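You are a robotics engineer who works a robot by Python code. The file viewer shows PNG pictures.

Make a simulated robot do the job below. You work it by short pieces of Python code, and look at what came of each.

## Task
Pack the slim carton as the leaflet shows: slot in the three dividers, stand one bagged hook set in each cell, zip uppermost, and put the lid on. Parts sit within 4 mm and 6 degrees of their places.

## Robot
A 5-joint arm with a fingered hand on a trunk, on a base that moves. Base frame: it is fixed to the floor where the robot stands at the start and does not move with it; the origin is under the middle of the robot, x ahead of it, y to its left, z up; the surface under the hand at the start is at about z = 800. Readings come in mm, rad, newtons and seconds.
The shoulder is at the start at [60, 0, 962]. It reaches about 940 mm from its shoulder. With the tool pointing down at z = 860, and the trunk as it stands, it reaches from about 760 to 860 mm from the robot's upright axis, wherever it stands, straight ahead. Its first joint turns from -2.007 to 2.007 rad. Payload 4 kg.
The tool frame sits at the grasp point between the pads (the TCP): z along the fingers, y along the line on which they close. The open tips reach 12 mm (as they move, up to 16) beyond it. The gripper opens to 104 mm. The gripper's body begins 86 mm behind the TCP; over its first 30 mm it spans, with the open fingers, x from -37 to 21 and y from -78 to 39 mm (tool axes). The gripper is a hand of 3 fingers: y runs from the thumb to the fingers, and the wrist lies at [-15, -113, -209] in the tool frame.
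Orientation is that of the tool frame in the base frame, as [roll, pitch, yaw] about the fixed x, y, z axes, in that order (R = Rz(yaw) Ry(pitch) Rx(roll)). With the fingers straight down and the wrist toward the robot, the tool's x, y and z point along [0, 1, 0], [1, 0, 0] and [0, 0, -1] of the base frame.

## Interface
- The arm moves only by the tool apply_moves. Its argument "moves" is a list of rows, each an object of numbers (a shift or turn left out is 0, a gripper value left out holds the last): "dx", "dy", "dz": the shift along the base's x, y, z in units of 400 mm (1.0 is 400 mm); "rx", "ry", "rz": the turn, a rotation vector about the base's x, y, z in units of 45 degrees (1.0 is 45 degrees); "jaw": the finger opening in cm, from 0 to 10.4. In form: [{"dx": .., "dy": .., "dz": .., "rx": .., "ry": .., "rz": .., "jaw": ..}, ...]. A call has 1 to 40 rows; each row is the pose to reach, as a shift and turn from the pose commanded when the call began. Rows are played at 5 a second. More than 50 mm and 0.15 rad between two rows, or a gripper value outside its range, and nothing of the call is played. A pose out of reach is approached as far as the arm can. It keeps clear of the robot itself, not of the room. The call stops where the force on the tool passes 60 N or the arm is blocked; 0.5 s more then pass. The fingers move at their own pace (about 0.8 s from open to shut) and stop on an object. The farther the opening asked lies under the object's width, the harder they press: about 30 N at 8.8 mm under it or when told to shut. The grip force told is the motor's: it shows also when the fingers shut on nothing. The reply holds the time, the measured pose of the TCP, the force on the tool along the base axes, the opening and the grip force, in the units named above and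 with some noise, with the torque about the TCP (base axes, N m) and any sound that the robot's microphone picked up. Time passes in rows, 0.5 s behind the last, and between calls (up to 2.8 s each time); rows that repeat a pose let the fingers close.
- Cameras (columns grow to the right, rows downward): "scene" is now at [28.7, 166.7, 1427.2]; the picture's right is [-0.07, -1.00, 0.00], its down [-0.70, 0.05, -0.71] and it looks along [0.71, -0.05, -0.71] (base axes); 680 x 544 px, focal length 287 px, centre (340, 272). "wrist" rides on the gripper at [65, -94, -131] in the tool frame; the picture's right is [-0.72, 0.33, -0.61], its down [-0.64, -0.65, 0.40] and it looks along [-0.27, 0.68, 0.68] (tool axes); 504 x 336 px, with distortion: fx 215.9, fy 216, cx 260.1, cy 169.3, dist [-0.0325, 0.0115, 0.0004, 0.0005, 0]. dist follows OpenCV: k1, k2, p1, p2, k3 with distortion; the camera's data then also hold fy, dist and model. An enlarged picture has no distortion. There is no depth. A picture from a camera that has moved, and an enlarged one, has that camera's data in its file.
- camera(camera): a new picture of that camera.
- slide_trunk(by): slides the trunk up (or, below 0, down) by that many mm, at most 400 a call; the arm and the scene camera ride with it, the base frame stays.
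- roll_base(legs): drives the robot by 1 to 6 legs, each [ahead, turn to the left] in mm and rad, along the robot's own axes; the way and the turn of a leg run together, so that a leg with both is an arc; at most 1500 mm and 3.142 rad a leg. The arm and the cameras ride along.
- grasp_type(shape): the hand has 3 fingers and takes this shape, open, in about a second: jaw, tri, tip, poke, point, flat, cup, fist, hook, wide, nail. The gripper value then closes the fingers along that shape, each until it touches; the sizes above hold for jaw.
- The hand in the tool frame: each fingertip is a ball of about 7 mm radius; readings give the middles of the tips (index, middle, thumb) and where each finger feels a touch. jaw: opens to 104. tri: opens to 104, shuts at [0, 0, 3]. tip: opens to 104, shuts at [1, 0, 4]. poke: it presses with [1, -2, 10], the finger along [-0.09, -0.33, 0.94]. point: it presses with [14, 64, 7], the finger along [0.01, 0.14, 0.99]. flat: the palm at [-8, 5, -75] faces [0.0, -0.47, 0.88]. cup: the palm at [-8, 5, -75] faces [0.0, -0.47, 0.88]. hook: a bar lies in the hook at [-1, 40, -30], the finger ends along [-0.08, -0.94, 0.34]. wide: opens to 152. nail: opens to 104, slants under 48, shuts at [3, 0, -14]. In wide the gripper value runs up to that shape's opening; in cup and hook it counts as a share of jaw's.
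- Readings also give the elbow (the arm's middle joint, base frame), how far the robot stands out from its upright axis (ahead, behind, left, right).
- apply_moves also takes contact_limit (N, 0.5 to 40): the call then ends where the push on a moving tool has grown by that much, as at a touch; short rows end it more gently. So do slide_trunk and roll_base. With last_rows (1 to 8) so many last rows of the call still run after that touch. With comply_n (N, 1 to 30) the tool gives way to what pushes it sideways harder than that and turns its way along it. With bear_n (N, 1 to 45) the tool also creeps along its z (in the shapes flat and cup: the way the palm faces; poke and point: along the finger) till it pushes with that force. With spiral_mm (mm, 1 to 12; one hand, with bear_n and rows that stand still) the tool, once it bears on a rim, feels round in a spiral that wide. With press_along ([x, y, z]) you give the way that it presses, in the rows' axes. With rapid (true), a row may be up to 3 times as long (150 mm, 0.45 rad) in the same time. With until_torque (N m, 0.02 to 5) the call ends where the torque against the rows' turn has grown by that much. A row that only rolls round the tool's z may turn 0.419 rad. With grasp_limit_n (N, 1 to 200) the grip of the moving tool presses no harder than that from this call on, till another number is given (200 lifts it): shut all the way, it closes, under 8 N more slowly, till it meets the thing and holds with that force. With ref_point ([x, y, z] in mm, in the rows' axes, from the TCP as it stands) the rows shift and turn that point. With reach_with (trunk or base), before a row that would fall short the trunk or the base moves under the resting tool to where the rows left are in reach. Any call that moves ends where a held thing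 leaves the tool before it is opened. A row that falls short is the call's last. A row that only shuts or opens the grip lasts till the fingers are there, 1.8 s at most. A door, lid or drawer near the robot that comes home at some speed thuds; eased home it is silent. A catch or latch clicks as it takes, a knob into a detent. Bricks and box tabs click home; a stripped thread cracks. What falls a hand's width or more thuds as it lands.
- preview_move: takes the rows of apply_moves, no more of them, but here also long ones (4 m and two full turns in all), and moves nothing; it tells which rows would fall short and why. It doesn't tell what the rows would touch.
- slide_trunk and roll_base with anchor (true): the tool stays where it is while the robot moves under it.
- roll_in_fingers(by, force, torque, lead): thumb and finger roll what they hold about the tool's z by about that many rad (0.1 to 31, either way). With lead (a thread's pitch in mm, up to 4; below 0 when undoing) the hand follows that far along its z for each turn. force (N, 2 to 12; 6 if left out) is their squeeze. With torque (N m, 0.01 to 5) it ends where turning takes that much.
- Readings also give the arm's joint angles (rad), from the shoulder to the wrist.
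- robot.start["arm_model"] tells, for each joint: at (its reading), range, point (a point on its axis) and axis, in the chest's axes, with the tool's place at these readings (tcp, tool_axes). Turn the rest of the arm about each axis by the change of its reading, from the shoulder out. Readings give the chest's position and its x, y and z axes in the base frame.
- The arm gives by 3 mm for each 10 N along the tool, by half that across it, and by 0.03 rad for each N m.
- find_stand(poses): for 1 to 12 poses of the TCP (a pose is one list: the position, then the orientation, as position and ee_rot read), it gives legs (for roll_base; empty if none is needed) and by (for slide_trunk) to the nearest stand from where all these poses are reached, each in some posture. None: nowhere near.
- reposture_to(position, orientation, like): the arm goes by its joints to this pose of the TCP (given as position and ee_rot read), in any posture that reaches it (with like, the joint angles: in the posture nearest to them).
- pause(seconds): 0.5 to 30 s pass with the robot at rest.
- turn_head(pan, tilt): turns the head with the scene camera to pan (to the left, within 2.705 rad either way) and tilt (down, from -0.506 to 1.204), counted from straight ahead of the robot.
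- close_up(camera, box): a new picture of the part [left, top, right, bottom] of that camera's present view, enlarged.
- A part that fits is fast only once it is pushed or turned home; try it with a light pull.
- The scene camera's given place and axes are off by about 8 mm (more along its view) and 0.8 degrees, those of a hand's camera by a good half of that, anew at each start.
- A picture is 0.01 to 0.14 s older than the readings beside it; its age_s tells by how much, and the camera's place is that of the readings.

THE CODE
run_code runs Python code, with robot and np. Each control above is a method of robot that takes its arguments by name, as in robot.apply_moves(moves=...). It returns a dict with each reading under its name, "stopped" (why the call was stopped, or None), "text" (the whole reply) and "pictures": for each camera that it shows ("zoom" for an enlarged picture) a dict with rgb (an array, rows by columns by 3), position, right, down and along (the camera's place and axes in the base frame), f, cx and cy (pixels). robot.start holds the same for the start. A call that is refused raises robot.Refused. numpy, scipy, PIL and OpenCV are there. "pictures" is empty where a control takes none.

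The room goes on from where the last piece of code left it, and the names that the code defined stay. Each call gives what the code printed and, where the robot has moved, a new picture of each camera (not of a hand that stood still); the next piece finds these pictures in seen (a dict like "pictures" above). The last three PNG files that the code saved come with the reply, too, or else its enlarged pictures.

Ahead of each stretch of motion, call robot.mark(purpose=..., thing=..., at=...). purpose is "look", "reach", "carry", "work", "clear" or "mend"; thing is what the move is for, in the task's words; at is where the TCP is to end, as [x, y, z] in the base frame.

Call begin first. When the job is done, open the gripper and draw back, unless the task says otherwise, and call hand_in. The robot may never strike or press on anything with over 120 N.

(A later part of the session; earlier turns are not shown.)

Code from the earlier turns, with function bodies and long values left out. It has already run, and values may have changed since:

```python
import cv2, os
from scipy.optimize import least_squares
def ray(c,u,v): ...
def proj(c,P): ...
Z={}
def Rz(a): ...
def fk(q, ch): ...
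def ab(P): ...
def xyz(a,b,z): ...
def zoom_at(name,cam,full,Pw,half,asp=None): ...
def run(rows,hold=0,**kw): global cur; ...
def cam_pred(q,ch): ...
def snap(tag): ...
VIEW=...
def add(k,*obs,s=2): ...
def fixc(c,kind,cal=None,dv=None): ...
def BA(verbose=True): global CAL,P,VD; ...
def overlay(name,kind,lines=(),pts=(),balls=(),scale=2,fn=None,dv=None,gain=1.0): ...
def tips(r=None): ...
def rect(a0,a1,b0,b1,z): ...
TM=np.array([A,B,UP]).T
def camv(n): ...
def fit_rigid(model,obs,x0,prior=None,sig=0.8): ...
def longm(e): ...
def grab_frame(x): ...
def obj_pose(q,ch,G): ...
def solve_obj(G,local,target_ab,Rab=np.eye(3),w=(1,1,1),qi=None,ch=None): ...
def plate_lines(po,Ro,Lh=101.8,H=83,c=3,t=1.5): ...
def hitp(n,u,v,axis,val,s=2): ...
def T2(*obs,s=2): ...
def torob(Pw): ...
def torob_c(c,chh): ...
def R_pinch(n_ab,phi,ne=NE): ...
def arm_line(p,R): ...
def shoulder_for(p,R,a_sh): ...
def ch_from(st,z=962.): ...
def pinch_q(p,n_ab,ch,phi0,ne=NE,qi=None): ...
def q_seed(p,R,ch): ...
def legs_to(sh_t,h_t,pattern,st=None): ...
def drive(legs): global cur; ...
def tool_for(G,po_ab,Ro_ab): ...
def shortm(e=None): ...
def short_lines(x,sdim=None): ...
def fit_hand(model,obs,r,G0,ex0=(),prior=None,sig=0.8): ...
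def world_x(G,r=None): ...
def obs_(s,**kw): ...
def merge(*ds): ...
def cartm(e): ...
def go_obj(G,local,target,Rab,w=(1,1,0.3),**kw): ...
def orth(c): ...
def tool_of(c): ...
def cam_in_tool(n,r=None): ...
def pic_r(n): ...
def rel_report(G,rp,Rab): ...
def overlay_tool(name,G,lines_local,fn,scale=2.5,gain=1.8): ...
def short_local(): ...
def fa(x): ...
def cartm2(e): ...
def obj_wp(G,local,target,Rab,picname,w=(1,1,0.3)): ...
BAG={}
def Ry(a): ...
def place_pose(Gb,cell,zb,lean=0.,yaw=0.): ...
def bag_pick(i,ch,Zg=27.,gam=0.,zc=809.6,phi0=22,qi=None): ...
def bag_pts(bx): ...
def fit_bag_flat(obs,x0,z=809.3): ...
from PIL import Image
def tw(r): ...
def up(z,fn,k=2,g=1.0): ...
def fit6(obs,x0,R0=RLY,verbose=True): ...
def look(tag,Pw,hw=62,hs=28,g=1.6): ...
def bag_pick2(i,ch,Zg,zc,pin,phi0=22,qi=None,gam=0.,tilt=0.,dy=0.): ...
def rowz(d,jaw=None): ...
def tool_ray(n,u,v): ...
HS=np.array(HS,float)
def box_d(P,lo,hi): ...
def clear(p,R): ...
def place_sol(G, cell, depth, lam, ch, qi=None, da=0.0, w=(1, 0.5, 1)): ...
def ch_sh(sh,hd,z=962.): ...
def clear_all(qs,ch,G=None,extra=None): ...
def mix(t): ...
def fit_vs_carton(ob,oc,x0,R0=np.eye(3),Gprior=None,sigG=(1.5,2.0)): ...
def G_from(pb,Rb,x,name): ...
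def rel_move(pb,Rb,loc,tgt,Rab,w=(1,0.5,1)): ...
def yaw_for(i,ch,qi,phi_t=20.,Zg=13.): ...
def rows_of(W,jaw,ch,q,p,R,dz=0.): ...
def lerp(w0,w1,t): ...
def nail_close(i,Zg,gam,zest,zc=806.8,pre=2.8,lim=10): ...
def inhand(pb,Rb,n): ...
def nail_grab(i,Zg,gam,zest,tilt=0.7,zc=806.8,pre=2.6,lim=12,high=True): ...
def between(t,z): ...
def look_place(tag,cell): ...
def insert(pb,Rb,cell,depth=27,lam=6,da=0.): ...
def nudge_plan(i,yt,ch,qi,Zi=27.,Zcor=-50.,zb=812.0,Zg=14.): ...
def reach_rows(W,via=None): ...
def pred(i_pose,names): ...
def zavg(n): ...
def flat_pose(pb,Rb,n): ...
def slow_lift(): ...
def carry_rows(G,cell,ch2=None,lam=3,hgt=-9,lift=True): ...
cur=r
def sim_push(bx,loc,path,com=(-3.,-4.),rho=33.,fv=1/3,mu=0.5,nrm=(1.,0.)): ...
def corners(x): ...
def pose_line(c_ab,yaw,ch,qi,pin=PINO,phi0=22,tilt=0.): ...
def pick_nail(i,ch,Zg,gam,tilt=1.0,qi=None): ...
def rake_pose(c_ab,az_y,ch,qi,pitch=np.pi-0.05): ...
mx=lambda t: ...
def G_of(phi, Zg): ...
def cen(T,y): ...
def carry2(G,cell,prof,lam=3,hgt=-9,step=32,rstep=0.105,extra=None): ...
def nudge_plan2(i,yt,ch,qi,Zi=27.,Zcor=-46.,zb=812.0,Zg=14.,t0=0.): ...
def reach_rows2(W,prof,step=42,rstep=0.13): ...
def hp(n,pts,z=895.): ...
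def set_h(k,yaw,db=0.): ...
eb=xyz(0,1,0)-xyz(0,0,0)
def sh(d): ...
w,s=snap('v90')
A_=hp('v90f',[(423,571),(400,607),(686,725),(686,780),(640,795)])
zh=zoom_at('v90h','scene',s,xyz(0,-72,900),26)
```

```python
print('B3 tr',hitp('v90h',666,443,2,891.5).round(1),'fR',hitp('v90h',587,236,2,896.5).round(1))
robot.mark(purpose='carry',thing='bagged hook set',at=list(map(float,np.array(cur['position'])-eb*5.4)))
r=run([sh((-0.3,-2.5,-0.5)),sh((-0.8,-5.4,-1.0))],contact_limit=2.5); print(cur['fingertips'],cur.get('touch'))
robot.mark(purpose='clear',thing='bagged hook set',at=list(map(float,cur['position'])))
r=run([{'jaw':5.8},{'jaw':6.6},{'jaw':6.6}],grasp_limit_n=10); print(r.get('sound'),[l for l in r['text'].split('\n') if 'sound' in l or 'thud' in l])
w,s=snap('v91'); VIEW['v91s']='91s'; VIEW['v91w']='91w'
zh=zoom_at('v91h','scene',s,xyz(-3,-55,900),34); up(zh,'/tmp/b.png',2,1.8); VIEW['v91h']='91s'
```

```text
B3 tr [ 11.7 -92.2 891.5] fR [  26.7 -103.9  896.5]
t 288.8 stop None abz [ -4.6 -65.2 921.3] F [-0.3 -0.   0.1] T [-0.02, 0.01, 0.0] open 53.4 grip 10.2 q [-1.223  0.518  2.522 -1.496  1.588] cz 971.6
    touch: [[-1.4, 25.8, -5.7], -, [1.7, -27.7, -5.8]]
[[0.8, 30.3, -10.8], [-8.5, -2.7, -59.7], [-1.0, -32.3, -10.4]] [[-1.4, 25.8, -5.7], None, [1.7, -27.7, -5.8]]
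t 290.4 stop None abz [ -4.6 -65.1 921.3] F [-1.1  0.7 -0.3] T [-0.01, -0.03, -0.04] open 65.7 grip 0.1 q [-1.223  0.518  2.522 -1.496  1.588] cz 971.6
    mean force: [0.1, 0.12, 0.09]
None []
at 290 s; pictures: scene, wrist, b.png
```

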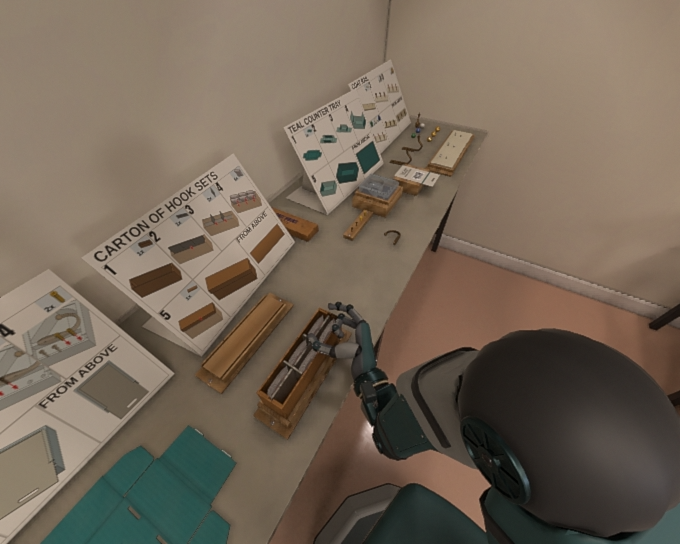

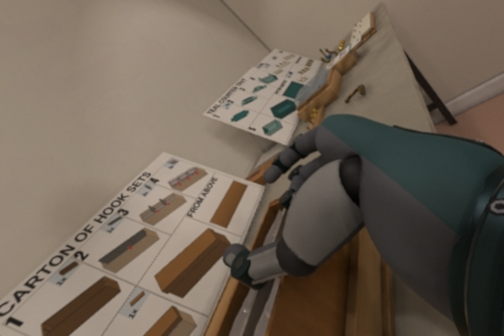

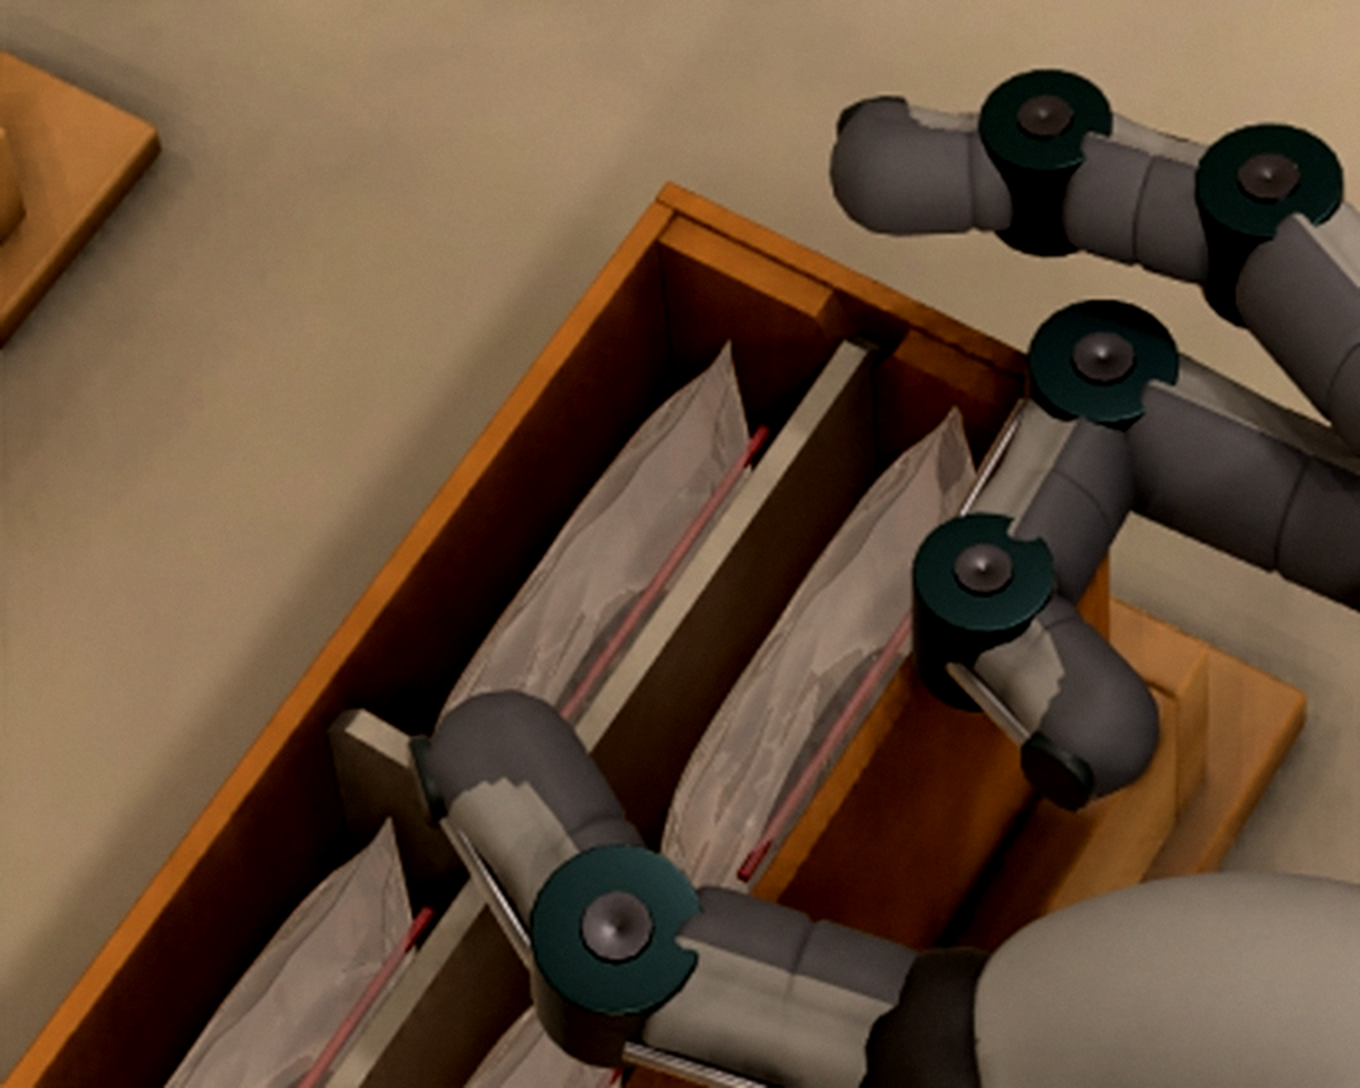

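```python
print('B5 tr',hitp('v91h',955,407,2,891.5).round(1),'B3 tr',hitp('v91h',729,340,2,891.5).round(1),'fR',hitp('v91h',668,182,2,896.5).round(1),hp('v91h',[(361,709),(346,729)]))
cands=[]
for k,z in Z.items():
    try:
        uv=proj(z,xyz(356,633,809))[0]; H,W_=z['rgb'].shape[:2]; d=xyz(356,633,809)-np.array(z['position'])
        if 0<uv[0]<W_ and 0<uv[1]<H and d@np.array(z['along'])>0: cands.append((k,uv.round(0).tolist(),round(z['f']),ab(np.array(z['position'])).round(0).tolist(),VIEW.get(k)))
    except Exception as e: pass
for c_ in cands: print(c_)
```

```text
B5 tr [-14.6 -96.7 891.5] B3 tr [ 11.6 -91.9 891.5] fR [  26.6 -103.6  896.5] [[19.9, -32.6], [19.9, -29.9]]
('lone', [354.0, 167.0], 3255, [-444.0, 265.0, 1426.0], '1s')
('v4s', [86.0, 274.0], 287, [-315.0, 145.0, 1417.0], None)
('v5s', [86.0, 274.0], 287, [-315.0, 145.0, 1417.0], None)
('v6s', [86.0, 274.0], 287, [-315.0, 145.0, 1417.0], None)
('v7s', [86.0, 274.0], 287, [-315.0, 145.0, 1417.0], None)
('v8s', [86.0, 274.0], 287, [-315.0, 145.0, 1417.0], None)
('v9s', [86.0, 274.0], 287, [-315.0, 145.0, 1417.0], None)
('v10s', [86.0, 274.0], 287, [-315.0, 145.0, 1417.0], None)
('v11s', [86.0, 274.0], 287, [-315.0, 145.0, 1417.0], None)
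('v12s', [51.0, 424.0], 287, [-177.0, 460.0, 1417.0], None)
('v12lone', [346.0, 233.0], 1953, [-177.0, 460.0, 1417.0], '12s')
('v13s', [51.0, 424.0], 287, [-178.0, 460.0, 1417.0], None)
('v14s', [51.0, 424.0], 287, [-177.0, 460.0, 1417.0], None)
('v15w', [275.0, 164.0], 216, [-126.0, -75.0, 1028.0], None)
('v15s', [288.0, 170.0], 287, [-330.0, -245.0, 1421.0], None)
('v15b', [477.0, 133.0], 644, [-126.0, -75.0, 1028.0], '15w')
('v15c', [458.0, 17.0], 887, [-126.0, -75.0, 1028.0], '15w')
('v15d', [405.0, 80.0], 310, [-126.0, -75.0, 1028.0], '15w')
('v16w', [287.0, 162.0], 216, [-123.0, -74.0, 1031.0], None)
('v16s', [288.0, 170.0], 287, [-330.0, -245.0, 1421.0], None)
('v16d', [489.0, 83.0], 412, [-123.0, -74.0, 1031.0], '16w')
('v17w', [298.0, 163.0], 216, [-123.0, -73.0, 986.0], None)
('v17s', [288.0, 170.0], 287, [-330.0, -245.0, 1421.0], None)
('v17a', [438.0, 85.0], 545, [-123.0, -73.0, 986.0], '17w')
('v17d', [431.0, 72.0], 351, [-123.0, -73.0, 986.0], '17w')
('v18w', [301.0, 163.0], 216, [-124.0, -74.0, 975.0], None)
('v18s', [288.0, 170.0], 287, [-330.0, -245.0, 1421.0], None)
('v18a', [446.0, 83.0], 545, [-124.0, -74.0, 975.0], None)
('v19w', [293.0, 163.0], 216, [-127.0, -76.0, 1009.0], None)
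('v19s', [288.0, 170.0], 287, [-330.0, -245.0, 1421.0], None)
('v19a', [443.0, 69.0], 440, [-127.0, -76.0, 1009.0], '19w')
('v20w', [27.0, 115.0], 216, [37.0, -96.0, 1014.0], None)
('v20s', [288.0, 170.0], 287, [-330.0, -245.0, 1421.0], None)
('v21w', [66.0, 142.0], 216, [-21.0, -141.0, 1132.0], None)
('v21s', [288.0, 170.0], 287, [-330.0, -245.0, 1421.0], None)
('v22s', [45.0, 454.0], 287, [-144.0, 415.0, 1421.0], None)
('v23s', [45.0, 454.0], 287, [-144.0, 415.0, 1421.0], None)
('v24s', [45.0, 454.0], 287, [-144.0, 415.0, 1421.0], None)
('v24lone', [205.0, 266.0], 1302, [-144.0, 415.0, 1421.0], '24s')
('v25s', [45.0, 454.0], 287, [-144.0, 415.0, 1421.0], None)
('v26s', [45.0, 454.0], 287, [-144.0, 415.0, 1421.0], None)
('v27s', [45.0, 454.0], 287, [-144.0, 415.0, 1421.0], None)
('v28s', [45.0, 454.0], 287, [-144.0, 415.0, 1421.0], None)
('v29s', [45.0, 454.0], 287, [-144.0, 415.0, 1421.0], None)
('v30s', [45.0, 453.0], 287, [-145.0, 415.0, 1421.0], None)
('v31s', [45.0, 453.0], 287, [-145.0, 415.0, 1421.0], 'v31s')
('v32s', [45.0, 454.0], 287, [-144.0, 415.0, 1421.0], None)
('v33s', [45.0, 454.0], 287, [-144.0, 415.0, 1421.0], '33s')
('v34s', [45.0, 454.0], 287, [-144.0, 415.0, 1421.0], '34s')
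('v35s', [45.0, 454.0], 287, [-144.0, 415.0, 1421.0], '35s')
('v36s', [46.0, 453.0], 287, [-145.0, 416.0, 1421.0], '36s')
('v37s', [45.0, 454.0], 287, [-144.0, 415.0, 1421.0], '37s')
('v38s', [45.0, 454.0], 287, [-144.0, 415.0, 1421.0], '38s')
('v39s', [45.0, 454.0], 287, [-144.0, 415.0, 1421.0], '39s')
at 290 s; pictures: none, as the robot has not moved
```

```python
VIEW['v4s']='4s'
up(Z['v4s'],'/tmp/a.png',2,1.3); up(Z['v12lone'],'/tmp/b.png',2,1.4)
def topview(n,fn,ar=(-120,520),br=(100,800),z=801.,s=1.5):
    c_=camv(n); aa=np.arange(ar[1],ar[0],-1/s); bb=np.arange(br[1],br[0],-1/s); AA,BB=np.meshgrid(aa,bb,indexing='ij')
    o=xyz(0,0,z); Pw=o+AA[...,None]*TM[:,0]+BB[...,None]*TM[:,1]
    uv=proj(c_,Pw.reshape(-1,3)).reshape(*AA.shape,2).astype(np.float32)-0.5
    im=cv2.remap(np.ascontiguousarray(c_['rgb']),uv[...,0],uv[...,1],cv2.INTER_CUBIC); im=np.clip(im*1.3,0,255).astype(np.uint8)
    for a_ in range(-100,ar[1],100):
        y=int((ar[1]-a_)*s); cv2.line(im,(0,y),(im.shape[1],y),(0,255,0),1); cv2.putText(im,str(a_),(2,y-2),0,0.5,(0,255,255),1)
    for b_ in range(int(np.ceil(br[0]/100))*100,br[1],100):
        x_=int((br[1]-b_)*s); cv2.line(im,(x_,0),(x_,im.shape[0]),(0,255,0),1); cv2.putText(im,str(b_),(x_+2,14),0,0.5,(0,255,255),1)
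    Image.fromarray(im).save(fn)
topview('v4s','/tmp/c.png')
```

```text
at 290 s; pictures: a.png, b.png, c.png
```

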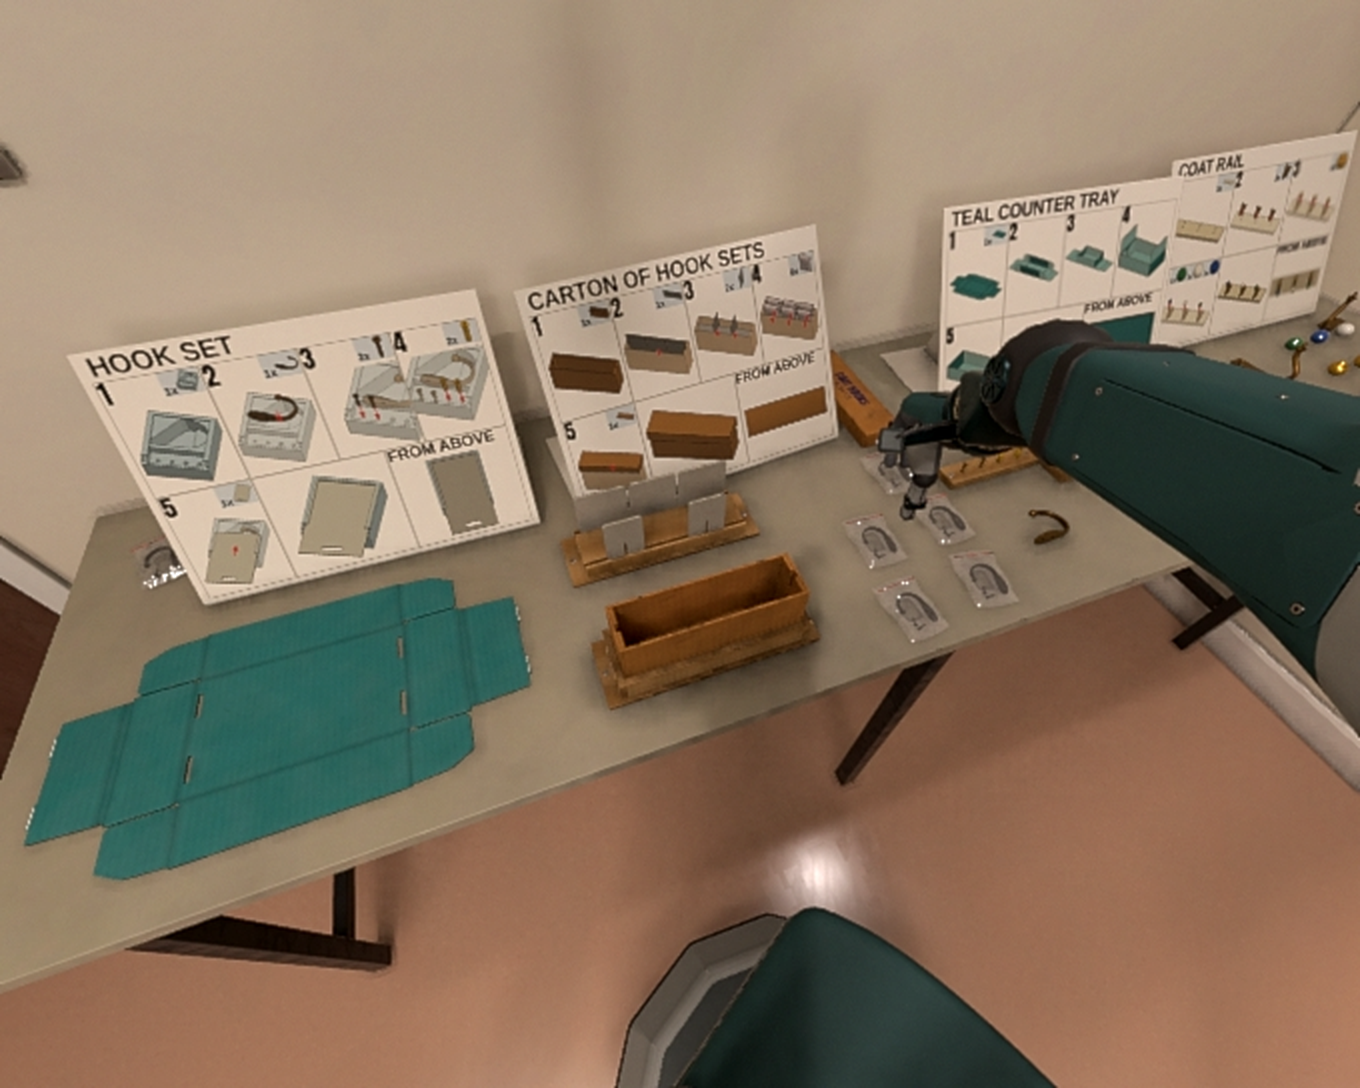

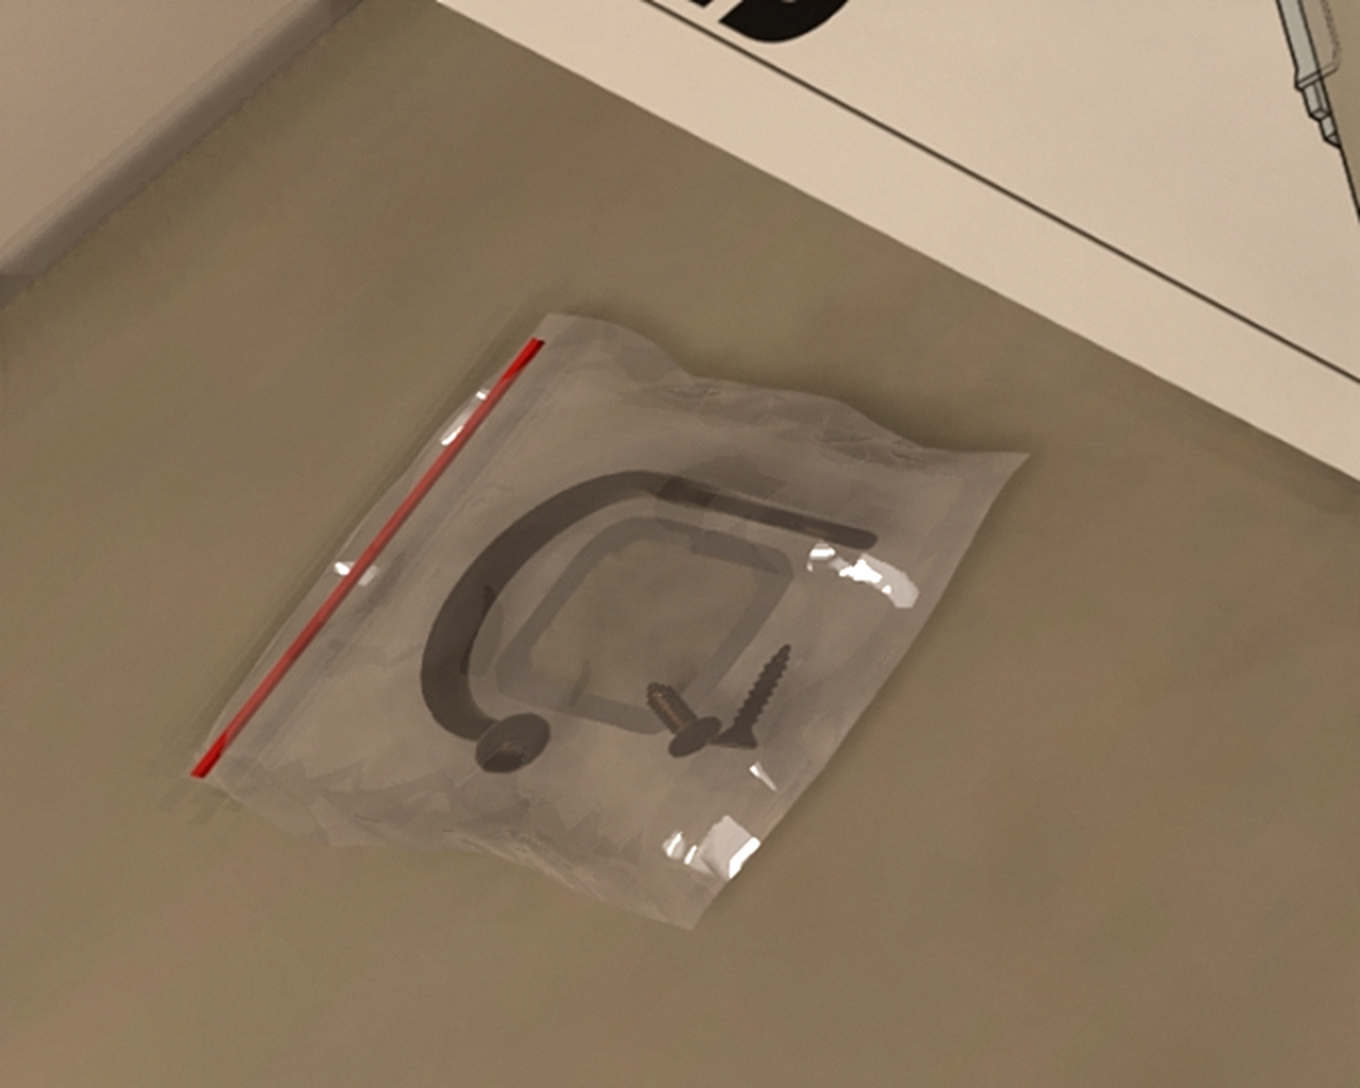

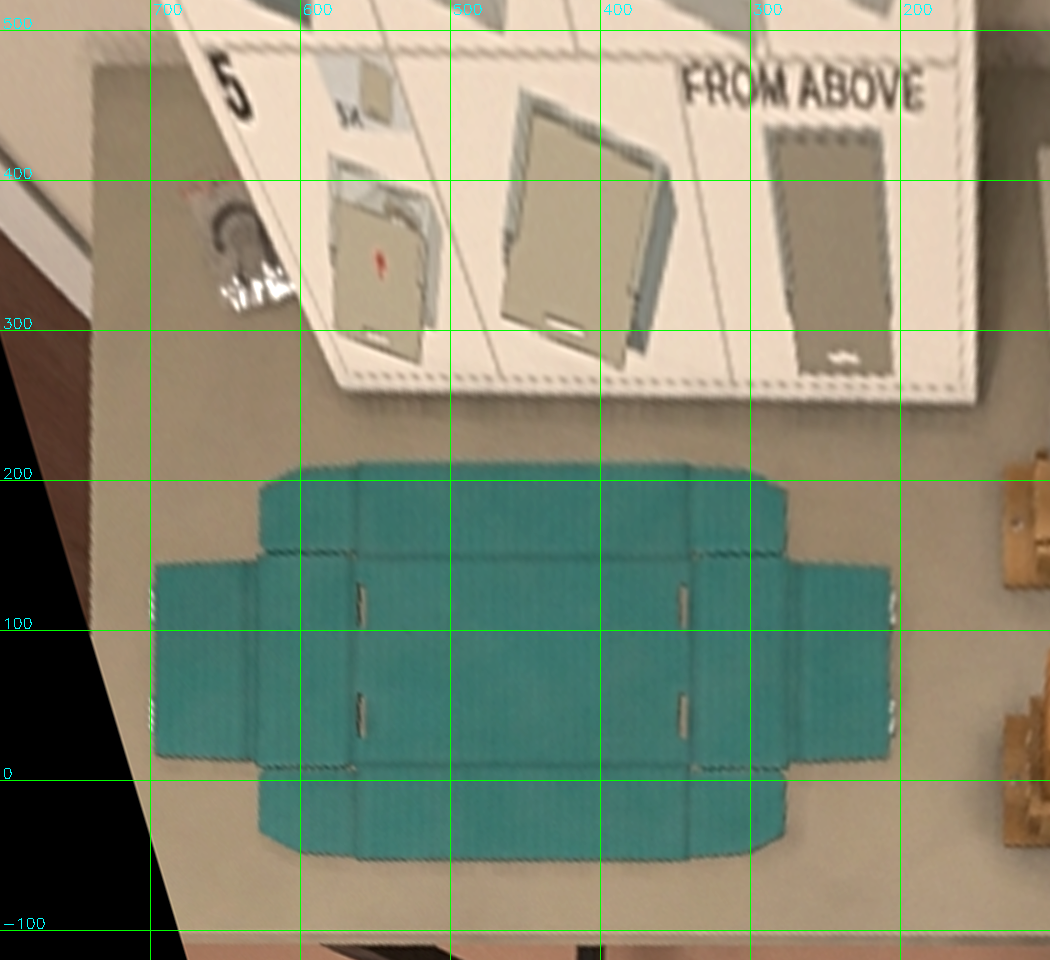

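```python
VIEW['v12s']='12s'; VIEW['v24s']='24s'
print('TL',hitp('v4s',68,355,1,572).round(0),'BL',hitp('v4s',205,604,2,800.5).round(0),'TR',hitp('v4s',474,290,1,150).round(0),'BR',hitp('v4s',540,524,2,800.5).round(0))
up(Z['v12s'],'/tmp/a.png',2,1.3)
print([k for k in Z if k[-1]=='s' and k[1:-1].isdigit() and int(k[1:-1])<5], [k for k in Z if not k.startswith('v')])
up(robot.start['pictures']['scene'],'/tmp/b.png',2,1.3)
up(Z['v15s'],'/tmp/c.png',2,1.3)
```

```text
TL [ 419.  572. 1060.] BL [264. 573. 800.] TR [ 530.  150. 1000.] BR [250. 151. 800.]
['v4s'] ['s_carton', 's_rack', 's_lid', 'w_cartonL', 'w_cartonR', 'w_rack', 'lone', 'bags1', 'wb', 'w2bags', 'leaf', 'leaf4', 'bags3', 't1', 't2', 't3', 's3c', 's3r', 's3l', 'base', 't']
at 290 s; pictures: a.png, b.png, c.png
```

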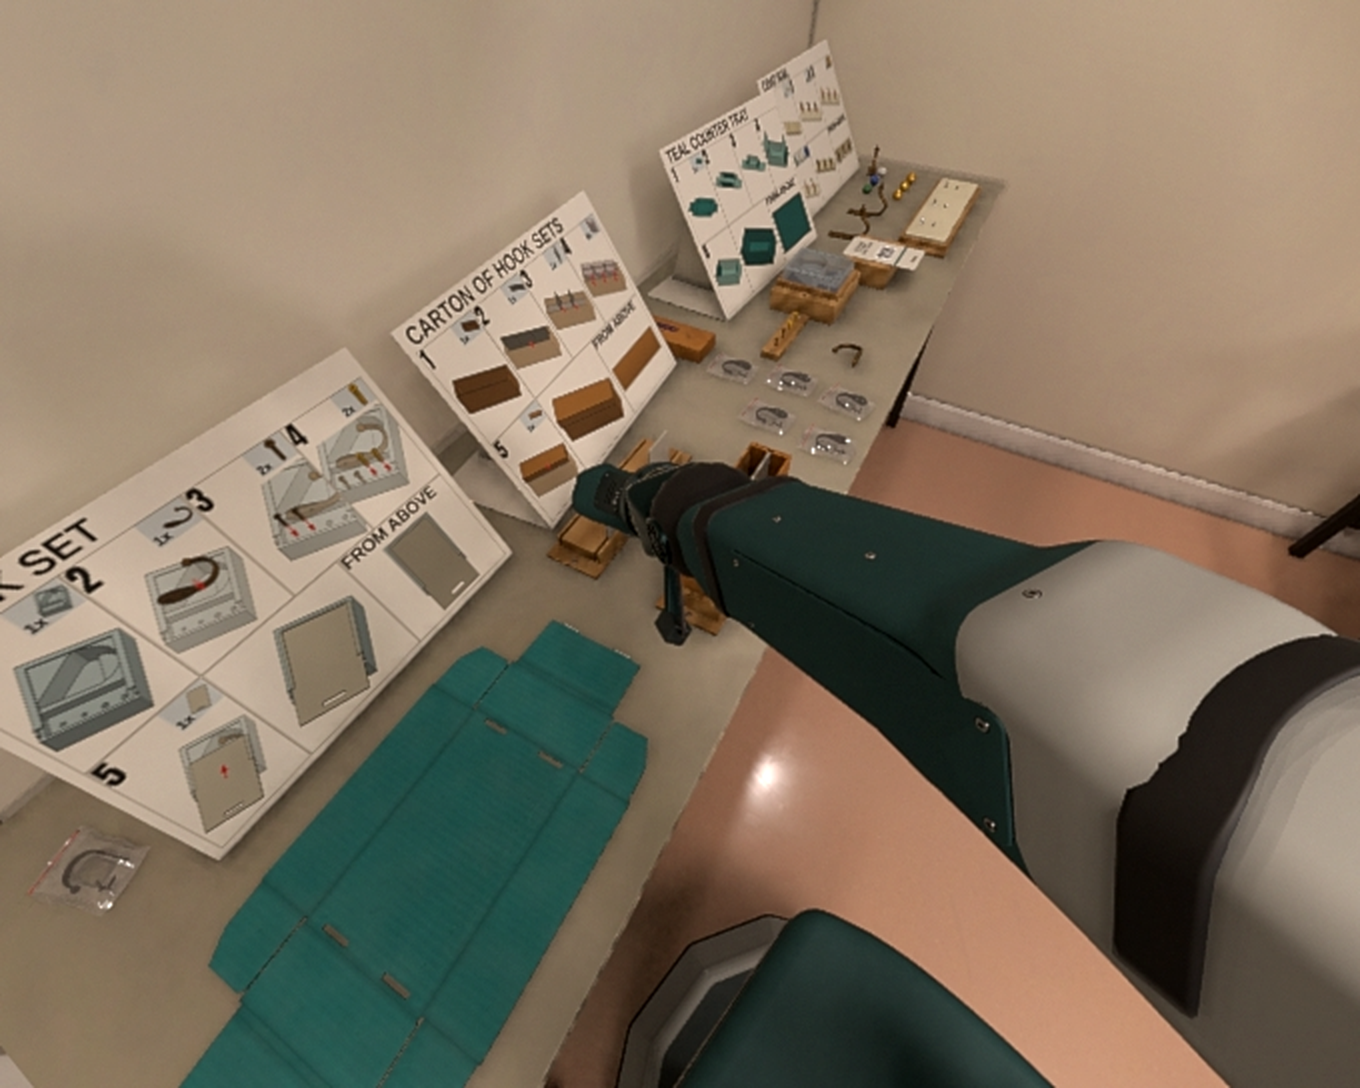

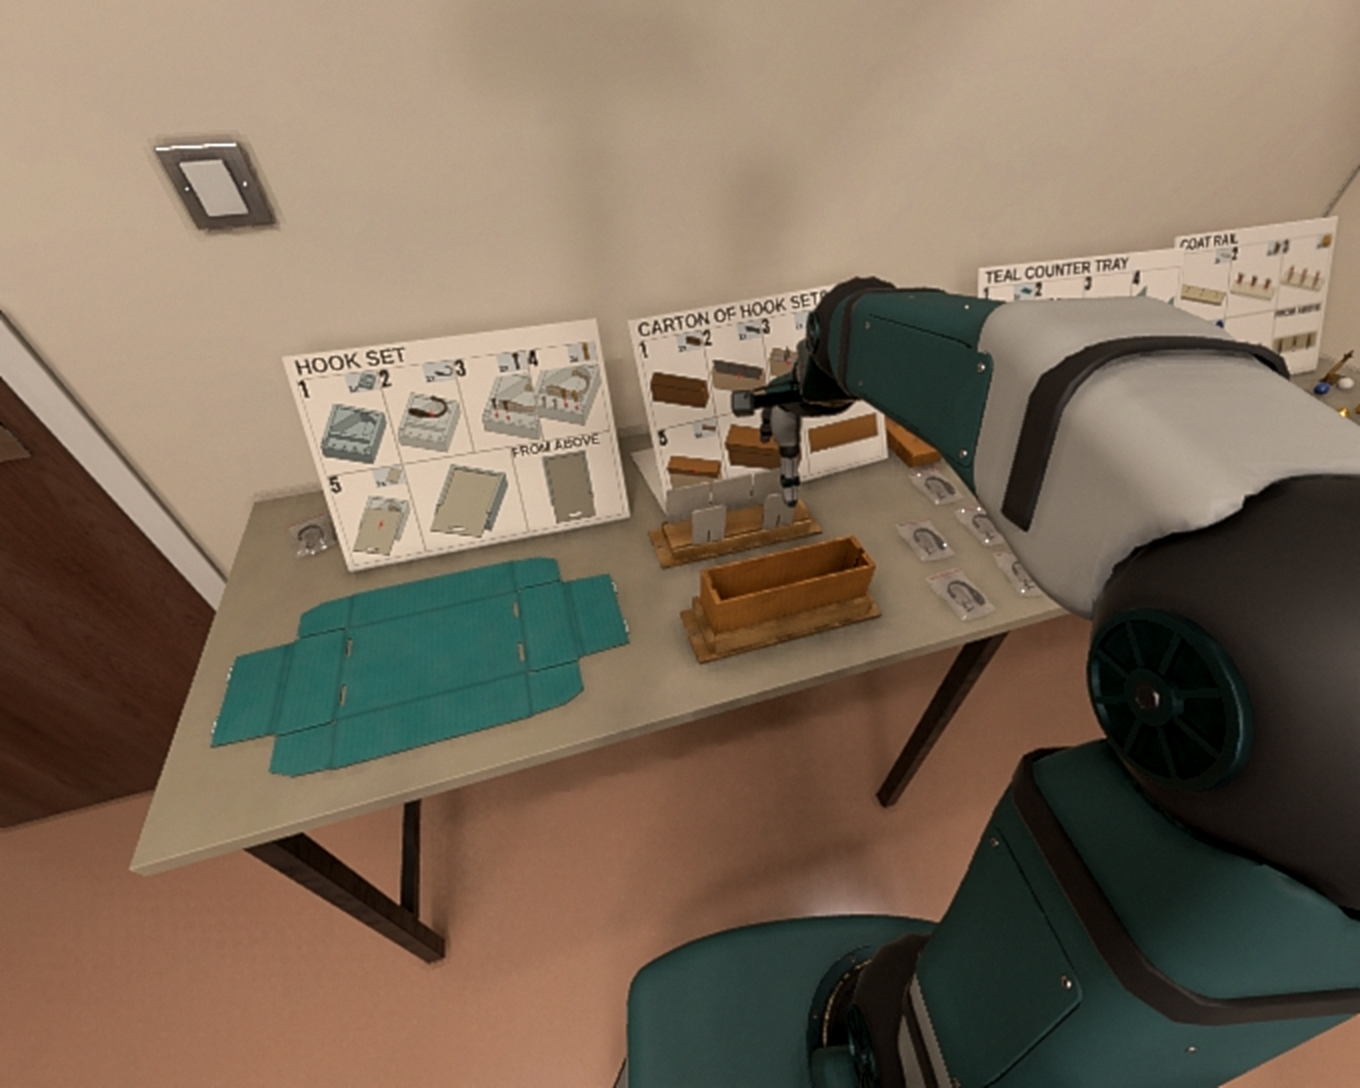

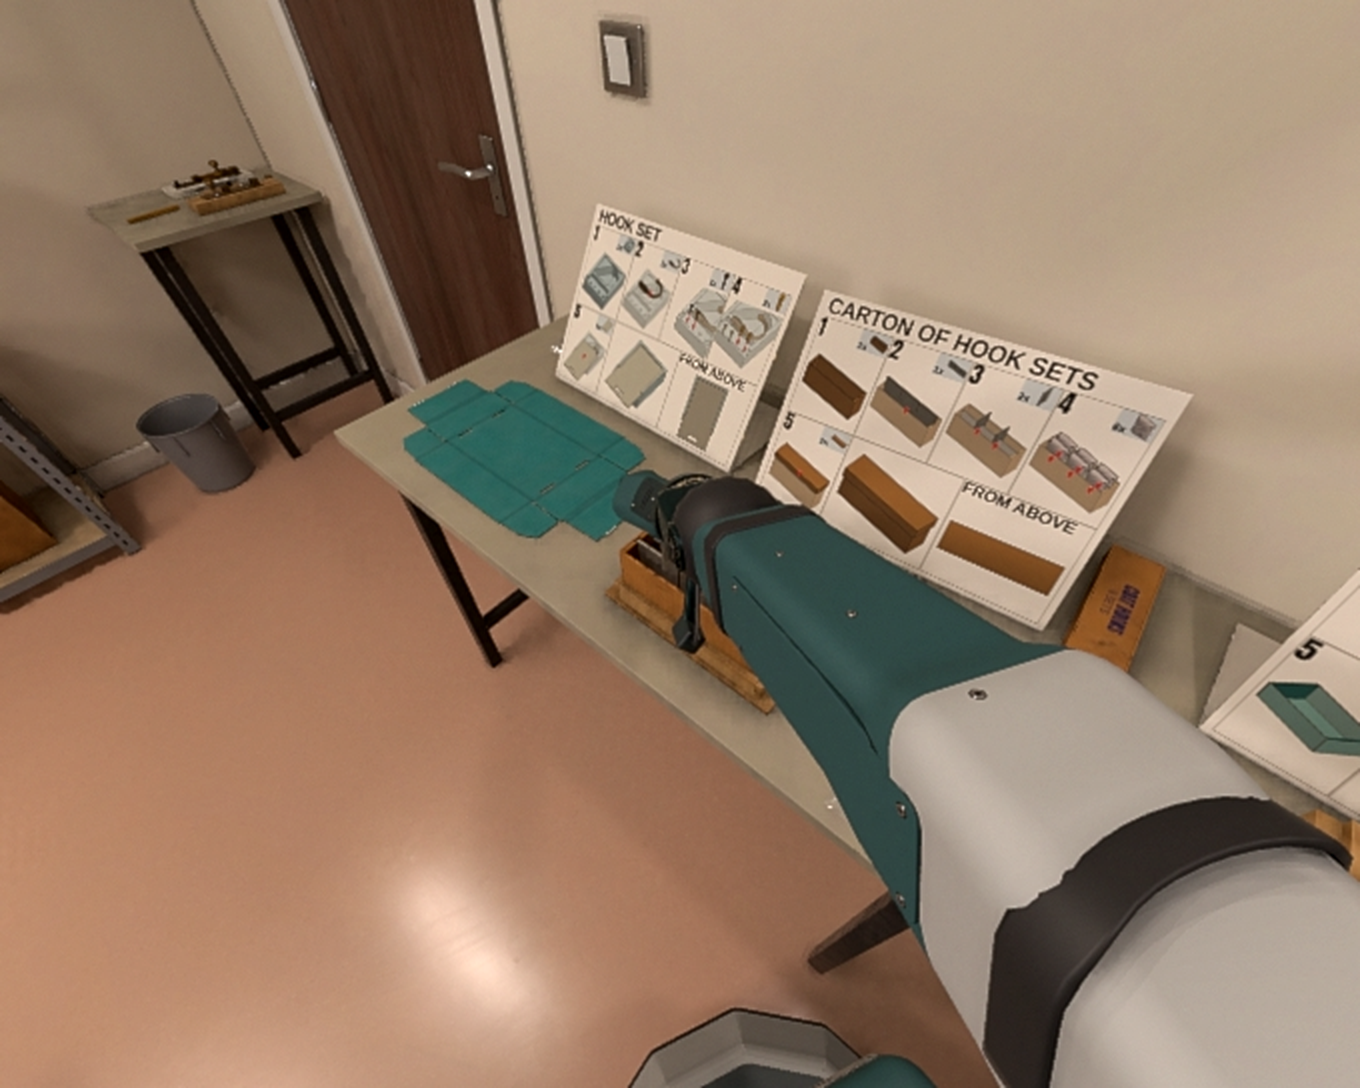

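```python
VIEW['v15s']='15s'; Z['st']=robot.start['pictures']['scene']; VIEW['st']='0s'
def tri(obs):
    M=np.zeros((3,3)); b_=np.zeros(3)
    for n,u,v in obs:
        o,d=ray(camv(n),u/2,v/2); d=d/np.linalg.norm(d); Pm=np.eye(3)-np.outer(d,d); M+=Pm; b_+=Pm@o
    X=np.linalg.solve(M,b_); return ab(X),[ (proj(camv(n),X)[0]*2-[u,v]).round(1).tolist() for n,u,v in obs]
TLh=tri([('v4s',68,355),('st',283,356),('v15s',598,204)]); print(TLh)
BLh=tri([('v4s',205,604),('v12s',218,860),('v15s',555,377),('st',349,573)]); print(BLh)
TRh=tri([('v4s',474,290),('st',596,318),('v15s',806,274),('v12s',346,347)]); print(TRh)
BRh=tri([('v4s',540,524),('st',629,519),('v15s',731,474),('v12s',512,553)]); print(BRh)
print('edge pts',[hitp('v12s',u,v,1,572).round(0) for u,v in [(0,747),(110,805)]])
print('carton leaflet',tri([('v4s',515,290),('st',629,319),('v15s',825,290),('v12s',391,334)]),tri([('v4s',815,225),('v15s',1193,395),('v12s',583,191)]),tri([('v4s',837,437),('v15s',1041,632),('v12s',678,362),('st',888,459)]))
print('table corner',tri([('st',131,868),('v15s',334,434)]), 'back-left',tri([('st',254,499),('v4s',97,518)]))
print('B6', [hitp('v12lone',u,v,2,z).round(1) for u,v,z in [(198,776,812.5),(538,339,812.5),(1030,453,805),(693,929,805.8),(547,314,805.5)]])
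```

```text
(array([ 410.798,  566.137, 1064.545]), [[0.6, -0.3], [-0.0, 0.7], [-0.1, -0.5]])
(array([261.156, 572.205, 800.339]), [[0.8, 1.4], [-0.1, 1.3], [0.3, -0.3], [0.0, -1.4]])
(array([ 398.579,  147.145, 1065.459]), [[0.7, -1.2], [-0.1, 0.4], [-0.8, 0.7], [-0.7, -0.3]])
(array([255.357, 149.272, 796.405]), [[1.0, -1.1], [0.9, -0.8], [-1.5, 0.8], [-1.3, 1.1]])
edge pts [array([370., 572., 961.]), array([319., 572., 888.])]
carton leaflet (array([ 378.218,  103.133, 1065.076]), [[-0.2, 0.7], [-0.5, 1.4], [0.4, -0.4], [-0.2, -2.2]]) (array([ 415.584, -314.842, 1063.451]), [[0.2, -0.3], [-0.5, 0.5], [-0.2, -0.2]]) (array([ 261.652, -325.896,  806.655]), [[1.9, -0.2], [-1.0, -0.5], [-0.6, 1.5], [0.2, -1.1]])
table corner (array([-98.495, 743.12 , 794.056]), [[0.3, 1.0], [0.3, -0.5]]) back-left (array([464.054, 729.457, 813.201]), [[1.2, 1.3], [-1.8, -1.4]])
B6 [array([377.9, 668.5, 812.5]), array([394. , 617. , 812.5]), array([325., 594., 805.]), array([307.9, 648.8, 805.8]), array([403. , 616.5, 805.5])]
at 290 s; pictures: none, as the robot has not moved
```

```python
class Rect:
    def __init__(s,o,u,v): s.o=np.array(o,float); u=np.array(u,float)-s.o; v=np.array(v,float)-s.o; s.lu=np.linalg.norm(u); s.u=u/s.lu; v=v-(v@s.u)*s.u; s.lv=np.linalg.norm(v); s.v=v/s.lv
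    def d(s,Pw):
        r=Pw-s.o; c=np.clip(r@s.u,0,s.lu)[:,None]*s.u+np.clip(r@s.v,0,s.lv)[:,None]*s.v; return np.linalg.norm(r-c,axis=1)-2.5
LEAF={'hookset':Rect((262,573,800),(412,569,1065),(252,150,800)),'cartonleaf':Rect((260,-327,800),(416,-315,1065),(225,95,800))}
CAMS=np.array([[65,-94,-131,24],[40,-94,-140,14]],float)
def hand_spheres(half=38.):
    H=HS.copy(); d=half-31.
    H[0,1]+=d; H[1,1]+=d*0.7; H[2,1]+=d*0.3; H[3,1]-=d; H[4,1]-=d*0.7; H[5,1]-=d*0.4
    dz=min(d,13)*0.9; H[[0,3],2]+=dz; H[[1,4],2]+=dz*0.5
    ext=np.array([[0,45,-62,9],[-5,30,-95,14],[-8,0,-110,30],[-10,-35,-120,38]],float)
    return np.r_[H,CAMS,ext]
def leaf_clear(q_,ch_,half=38.,key='hookset'):
    p_,R_=fk(q_,ch_); H=hand_spheres(half); Pw=np.array([ab(p_+R_@h[:3]) for h in H]); d=LEAF[key].d(Pw)-H[:,3]; return round(float(d.min()),1),int(d.argmin())
def q_pt(loc,P_ab,pitch,roll,ch_,qi):
    mk=lambda x: np.array([x[0],x[1],x[2],pitch-x[1]-x[2],roll])
    def f(x): p_,R_=fk(mk(x),ch_); return p_+R_@loc-xyz(*P_ab)
    s_=least_squares(f,qi[:3],method='lm'); return mk(s_.x),np.linalg.norm(s_.fun)
IDX61=np.array([0.3,37.8,-4.2]); TH61=np.array([0.2,-38.5,-4.7])
bx=BAG[6]; Rb2=Rz(bx[2])[:2,:2]; i0=bx[:2]+Rb2@[25,-36]; print(i0)
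for shd in [(-425,375),(-400,520),(-380,620),(-360,720),(-350,820)]:
    ch2=ch_sh(shd,-60,975.); out=[]
    for pitch in (2.5,2.65,2.8):
        for roll in (-0.5,0,0.5,0.9):
            qq,e=q_pt(IDX61,np.r_[i0,812],pitch,roll,ch2,np.array([-1.2,1.0,1.0]))
            p_,R_=fk(qq,ch2); T_=ab(p_+R_@TH61); tb=Rb2.T@(T_[:2]-bx[:2])
            if e<0.5: out.append((pitch,roll,leaf_clear(qq,ch2),round(qq[2],2),np.r_[tb,T_[2]].round(0).tolist()))
    print(shd); [print('   ',o) for o in sorted(out,key=lambda o:-o[2][0])[:5]]
```

```text
[390.695 606.172]
(-425, 375)
    (2.5, 0.9, (-27.4, 62), np.float64(0.56), [-31.0, 13.0, 826.0])
    (2.5, 0.5, (-29.3, 62), np.float64(0.47), [-44.0, -5.0, 817.0])
(-400, 520)
    (2.5, -0.5, (-12.6, 62), np.float64(0.94), [-50.0, -51.0, 817.0])
    (2.65, -0.5, (-13.5, 62), np.float64(0.57), [-48.0, -51.0, 828.0])
    (2.5, 0, (-18.0, 62), np.float64(0.99), [-50.0, -21.0, 813.0])
    (2.5, 0.9, (-19.4, 62), np.float64(1.07), [-22.0, 22.0, 826.0])
    (2.5, 0.5, (-20.2, 62), np.float64(1.04), [-38.0, 7.0, 817.0])
(-380, 620)
    (2.5, -0.5, (-4.3, 62), np.float64(1.12), [-51.0, -41.0, 817.0])
    (2.65, -0.5, (-7.0, 62), np.float64(0.86), [-49.0, -41.0, 828.0])
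    (2.5, 0, (-9.5, 62), np.float64(1.16), [-47.0, -11.0, 813.0])
    (2.5, 0.5, (-11.7, 62), np.float64(1.2), [-32.0, 14.0, 817.0])
    (2.65, 0, (-13.3, 62), np.float64(0.91), [-46.0, -12.0, 824.0])
(-360, 720)
    (2.5, -0.5, (4.3, 62), np.float64(1.19), [-51.0, -31.0, 817.0])
    (2.65, -0.5, (-0.2, 62), np.float64(0.95), [-50.0, -32.0, 828.0])
    (2.5, 0, (-0.6, 62), np.float64(1.23), [-43.0, -2.0, 813.0])
    (2.65, 0, (-6.0, 62), np.float64(1.0), [-42.0, -2.0, 824.0])
    (2.5, 0.5, (-7.8, 61), np.float64(1.27), [-25.0, 21.0, 817.0])
(-350, 820)
    (2.5, -0.5, (12.7, 62), np.float64(1.12), [-50.0, -21.0, 817.0])
    (2.5, 0, (8.1, 62), np.float64(1.16), [-38.0, 7.0, 813.0])
    (2.65, -0.5, (6.4, 62), np.float64(0.86), [-48.0, -22.0, 828.0])
    (2.65, 0, (1.1, 62), np.float64(0.91), [-37.0, 6.0, 824.0])
    (2.65, 0.5, (-0.9, 62), np.float64(0.97), [-16.0, 27.0, 828.0])
at 290 s; pictures: none, as the robot has not moved
```

```python
def hand_spheres(half=38.):
    H=HS.copy(); d=half-31.
    H[0,1]+=d; H[1,1]+=d*0.7; H[2,1]+=d*0.3; H[3,1]-=d; H[4,1]-=d*0.7; H[5,1]-=d*0.4
    dz=min(d,14)*0.93; H[[0,3],2]+=dz; H[[1,4],2]+=dz*0.3
    ext=[[0,45,-62,9],[-5,30,-95,14]]+[[-33,y,z,4] for y in np.arange(-74,36,12) for z in (-90,-102,-115)]+[[-15,-55,-130,33],[-12,-20,-112,24]]
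    return np.r_[H,CAMS,np.array(ext,float)]
IDXW=np.array([0.,59,3]); THW=np.array([0,-60,2.])
for Zi in (25,15):
  i0=bx[:2]+Rb2@[Zi,-37]
  for shd in [(-425,375),(-400,520),(-390,620),(-385,720),(-385,820),(-385,900)]:
    ch2=ch_sh(shd,-80,975.); out=[]
    for pitch in (2.3,2.4,2.5,2.6):
        for roll in (-0.6,-0.3,0,0.3,0.6,0.9,1.2):
            qq,e=q_pt(IDXW,np.r_[i0,812],pitch,roll,ch2,np.array([-1.2,1.0,1.0]))
            p_,R_=fk(qq,ch2); T_=ab(p_+R_@THW); tb=Rb2.T@(T_[:2]-bx[:2])
            if e<0.5 and T_[2]>811: out.append((pitch,roll,leaf_clear(qq,ch2,59),round(float(qq[2]),2),np.r_[tb,T_[2]].round(0).tolist()))
    print(Zi,shd); [print('   ',o) for o in sorted(out,key=lambda o:-o[2][0])[:3]]
```

```text
25 (-425, 375)
    (2.3, 0.9, (-5.2, 84), 1.09, [-67.0, 39.0, 816.0])
    (2.4, 0.9, (-5.6, 41), 0.96, [-66.0, 39.0, 826.0])
    (2.4, 0.6, (-6.1, 16), 0.95, [-80.0, 19.0, 813.0])
25 (-400, 520)
    (2.3, 0.9, (-4.8, 87), 1.4, [-53.0, 53.0, 816.0])
    (2.4, 1.2, (-4.9, 40), 1.3, [-32.0, 63.0, 842.0])
    (2.3, 1.2, (-5.1, 40), 1.39, [-35.0, 63.0, 835.0])
25 (-390, 620)
    (2.5, -0.3, (-2.2, 3), 1.2, [-93.0, -25.0, 816.0])
    (2.6, 0, (-2.9, 76), 1.07, [-87.0, 2.0, 825.0])
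    (2.5, 0, (-3.1, 80), 1.22, [-87.0, 2.0, 813.0])
25 (-385, 720)
    (2.5, -0.3, (6.8, 76), 1.18, [-91.0, -10.0, 816.0])
    (2.6, -0.3, (4.7, 38), 1.02, [-90.0, -11.0, 828.0])
    (2.5, 0, (3.3, 84), 1.2, [-82.0, 16.0, 813.0])
25 (-385, 820)
    (2.5, -0.3, (15.4, 79), 1.04, [-87.0, 4.0, 816.0])
    (2.6, -0.3, (12.3, 76), 0.85, [-86.0, 3.0, 828.0])
    (2.5, 0, (9.6, 87), 1.07, [-74.0, 28.0, 813.0])
25 (-385, 900)
    (2.5, -0.3, (20.6, 79), 0.84, [-83.0, 14.0, 816.0])
    (2.6, -0.3, (18.0, 76), 0.55, [-82.0, 13.0, 828.0])
    (2.5, 0, (12.4, 87), 0.87, [-68.0, 37.0, 813.0])
15 (-425, 375)
    (2.5, 0.6, (-5.6, 84), 0.86, [-89.0, 19.0, 823.0])
    (2.4, 0.6, (-6.0, 19), 1.03, [-90.0, 19.0, 813.0])
    (2.5, 0.9, (-6.0, 19), 0.87, [-74.0, 39.0, 835.0])
15 (-400, 520)
    (2.6, 0, (-4.2, 81), 1.04, [-101.0, -13.0, 825.0])
    (2.4, 1.2, (-4.4, 43), 1.35, [-42.0, 63.0, 842.0])
    (2.6, 0.3, (-4.7, 80), 1.06, [-92.0, 14.0, 828.0])
15 (-390, 620)
    (2.5, -0.3, (-3.6, 3), 1.25, [-103.0, -25.0, 816.0])
    (2.6, 1.2, (-3.6, 43), 1.18, [-21.0, 67.0, 856.0])
    (2.6, -0.3, (-3.7, 76), 1.11, [-102.0, -25.0, 828.0])
15 (-385, 720)
    (2.5, -0.3, (4.8, 79), 1.23, [-101.0, -10.0, 816.0])
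    (2.6, -0.3, (3.8, 76), 1.08, [-100.0, -10.0, 828.0])
    (2.5, 0, (-0.3, 87), 1.25, [-91.0, 16.0, 813.0])
15 (-385, 820)
    (2.5, -0.3, (12.2, 79), 1.1, [-96.0, 4.0, 816.0])
    (2.6, -0.3, (9.6, 79), 0.92, [-96.0, 4.0, 828.0])
    (2.6, 0, (4.0, 84), 0.96, [-83.0, 29.0, 825.0])
15 (-385, 900)
    (2.5, -0.3, (16.8, 40), 0.91, [-92.0, 15.0, 816.0])
    (2.6, -0.3, (14.0, 79), 0.67, [-91.0, 14.0, 828.0])
    (2.6, -0.6, (12.3, 3), 0.6, [-99.0, -12.0, 834.0])
at 290 s; pictures: none, as the robot has not moved
```

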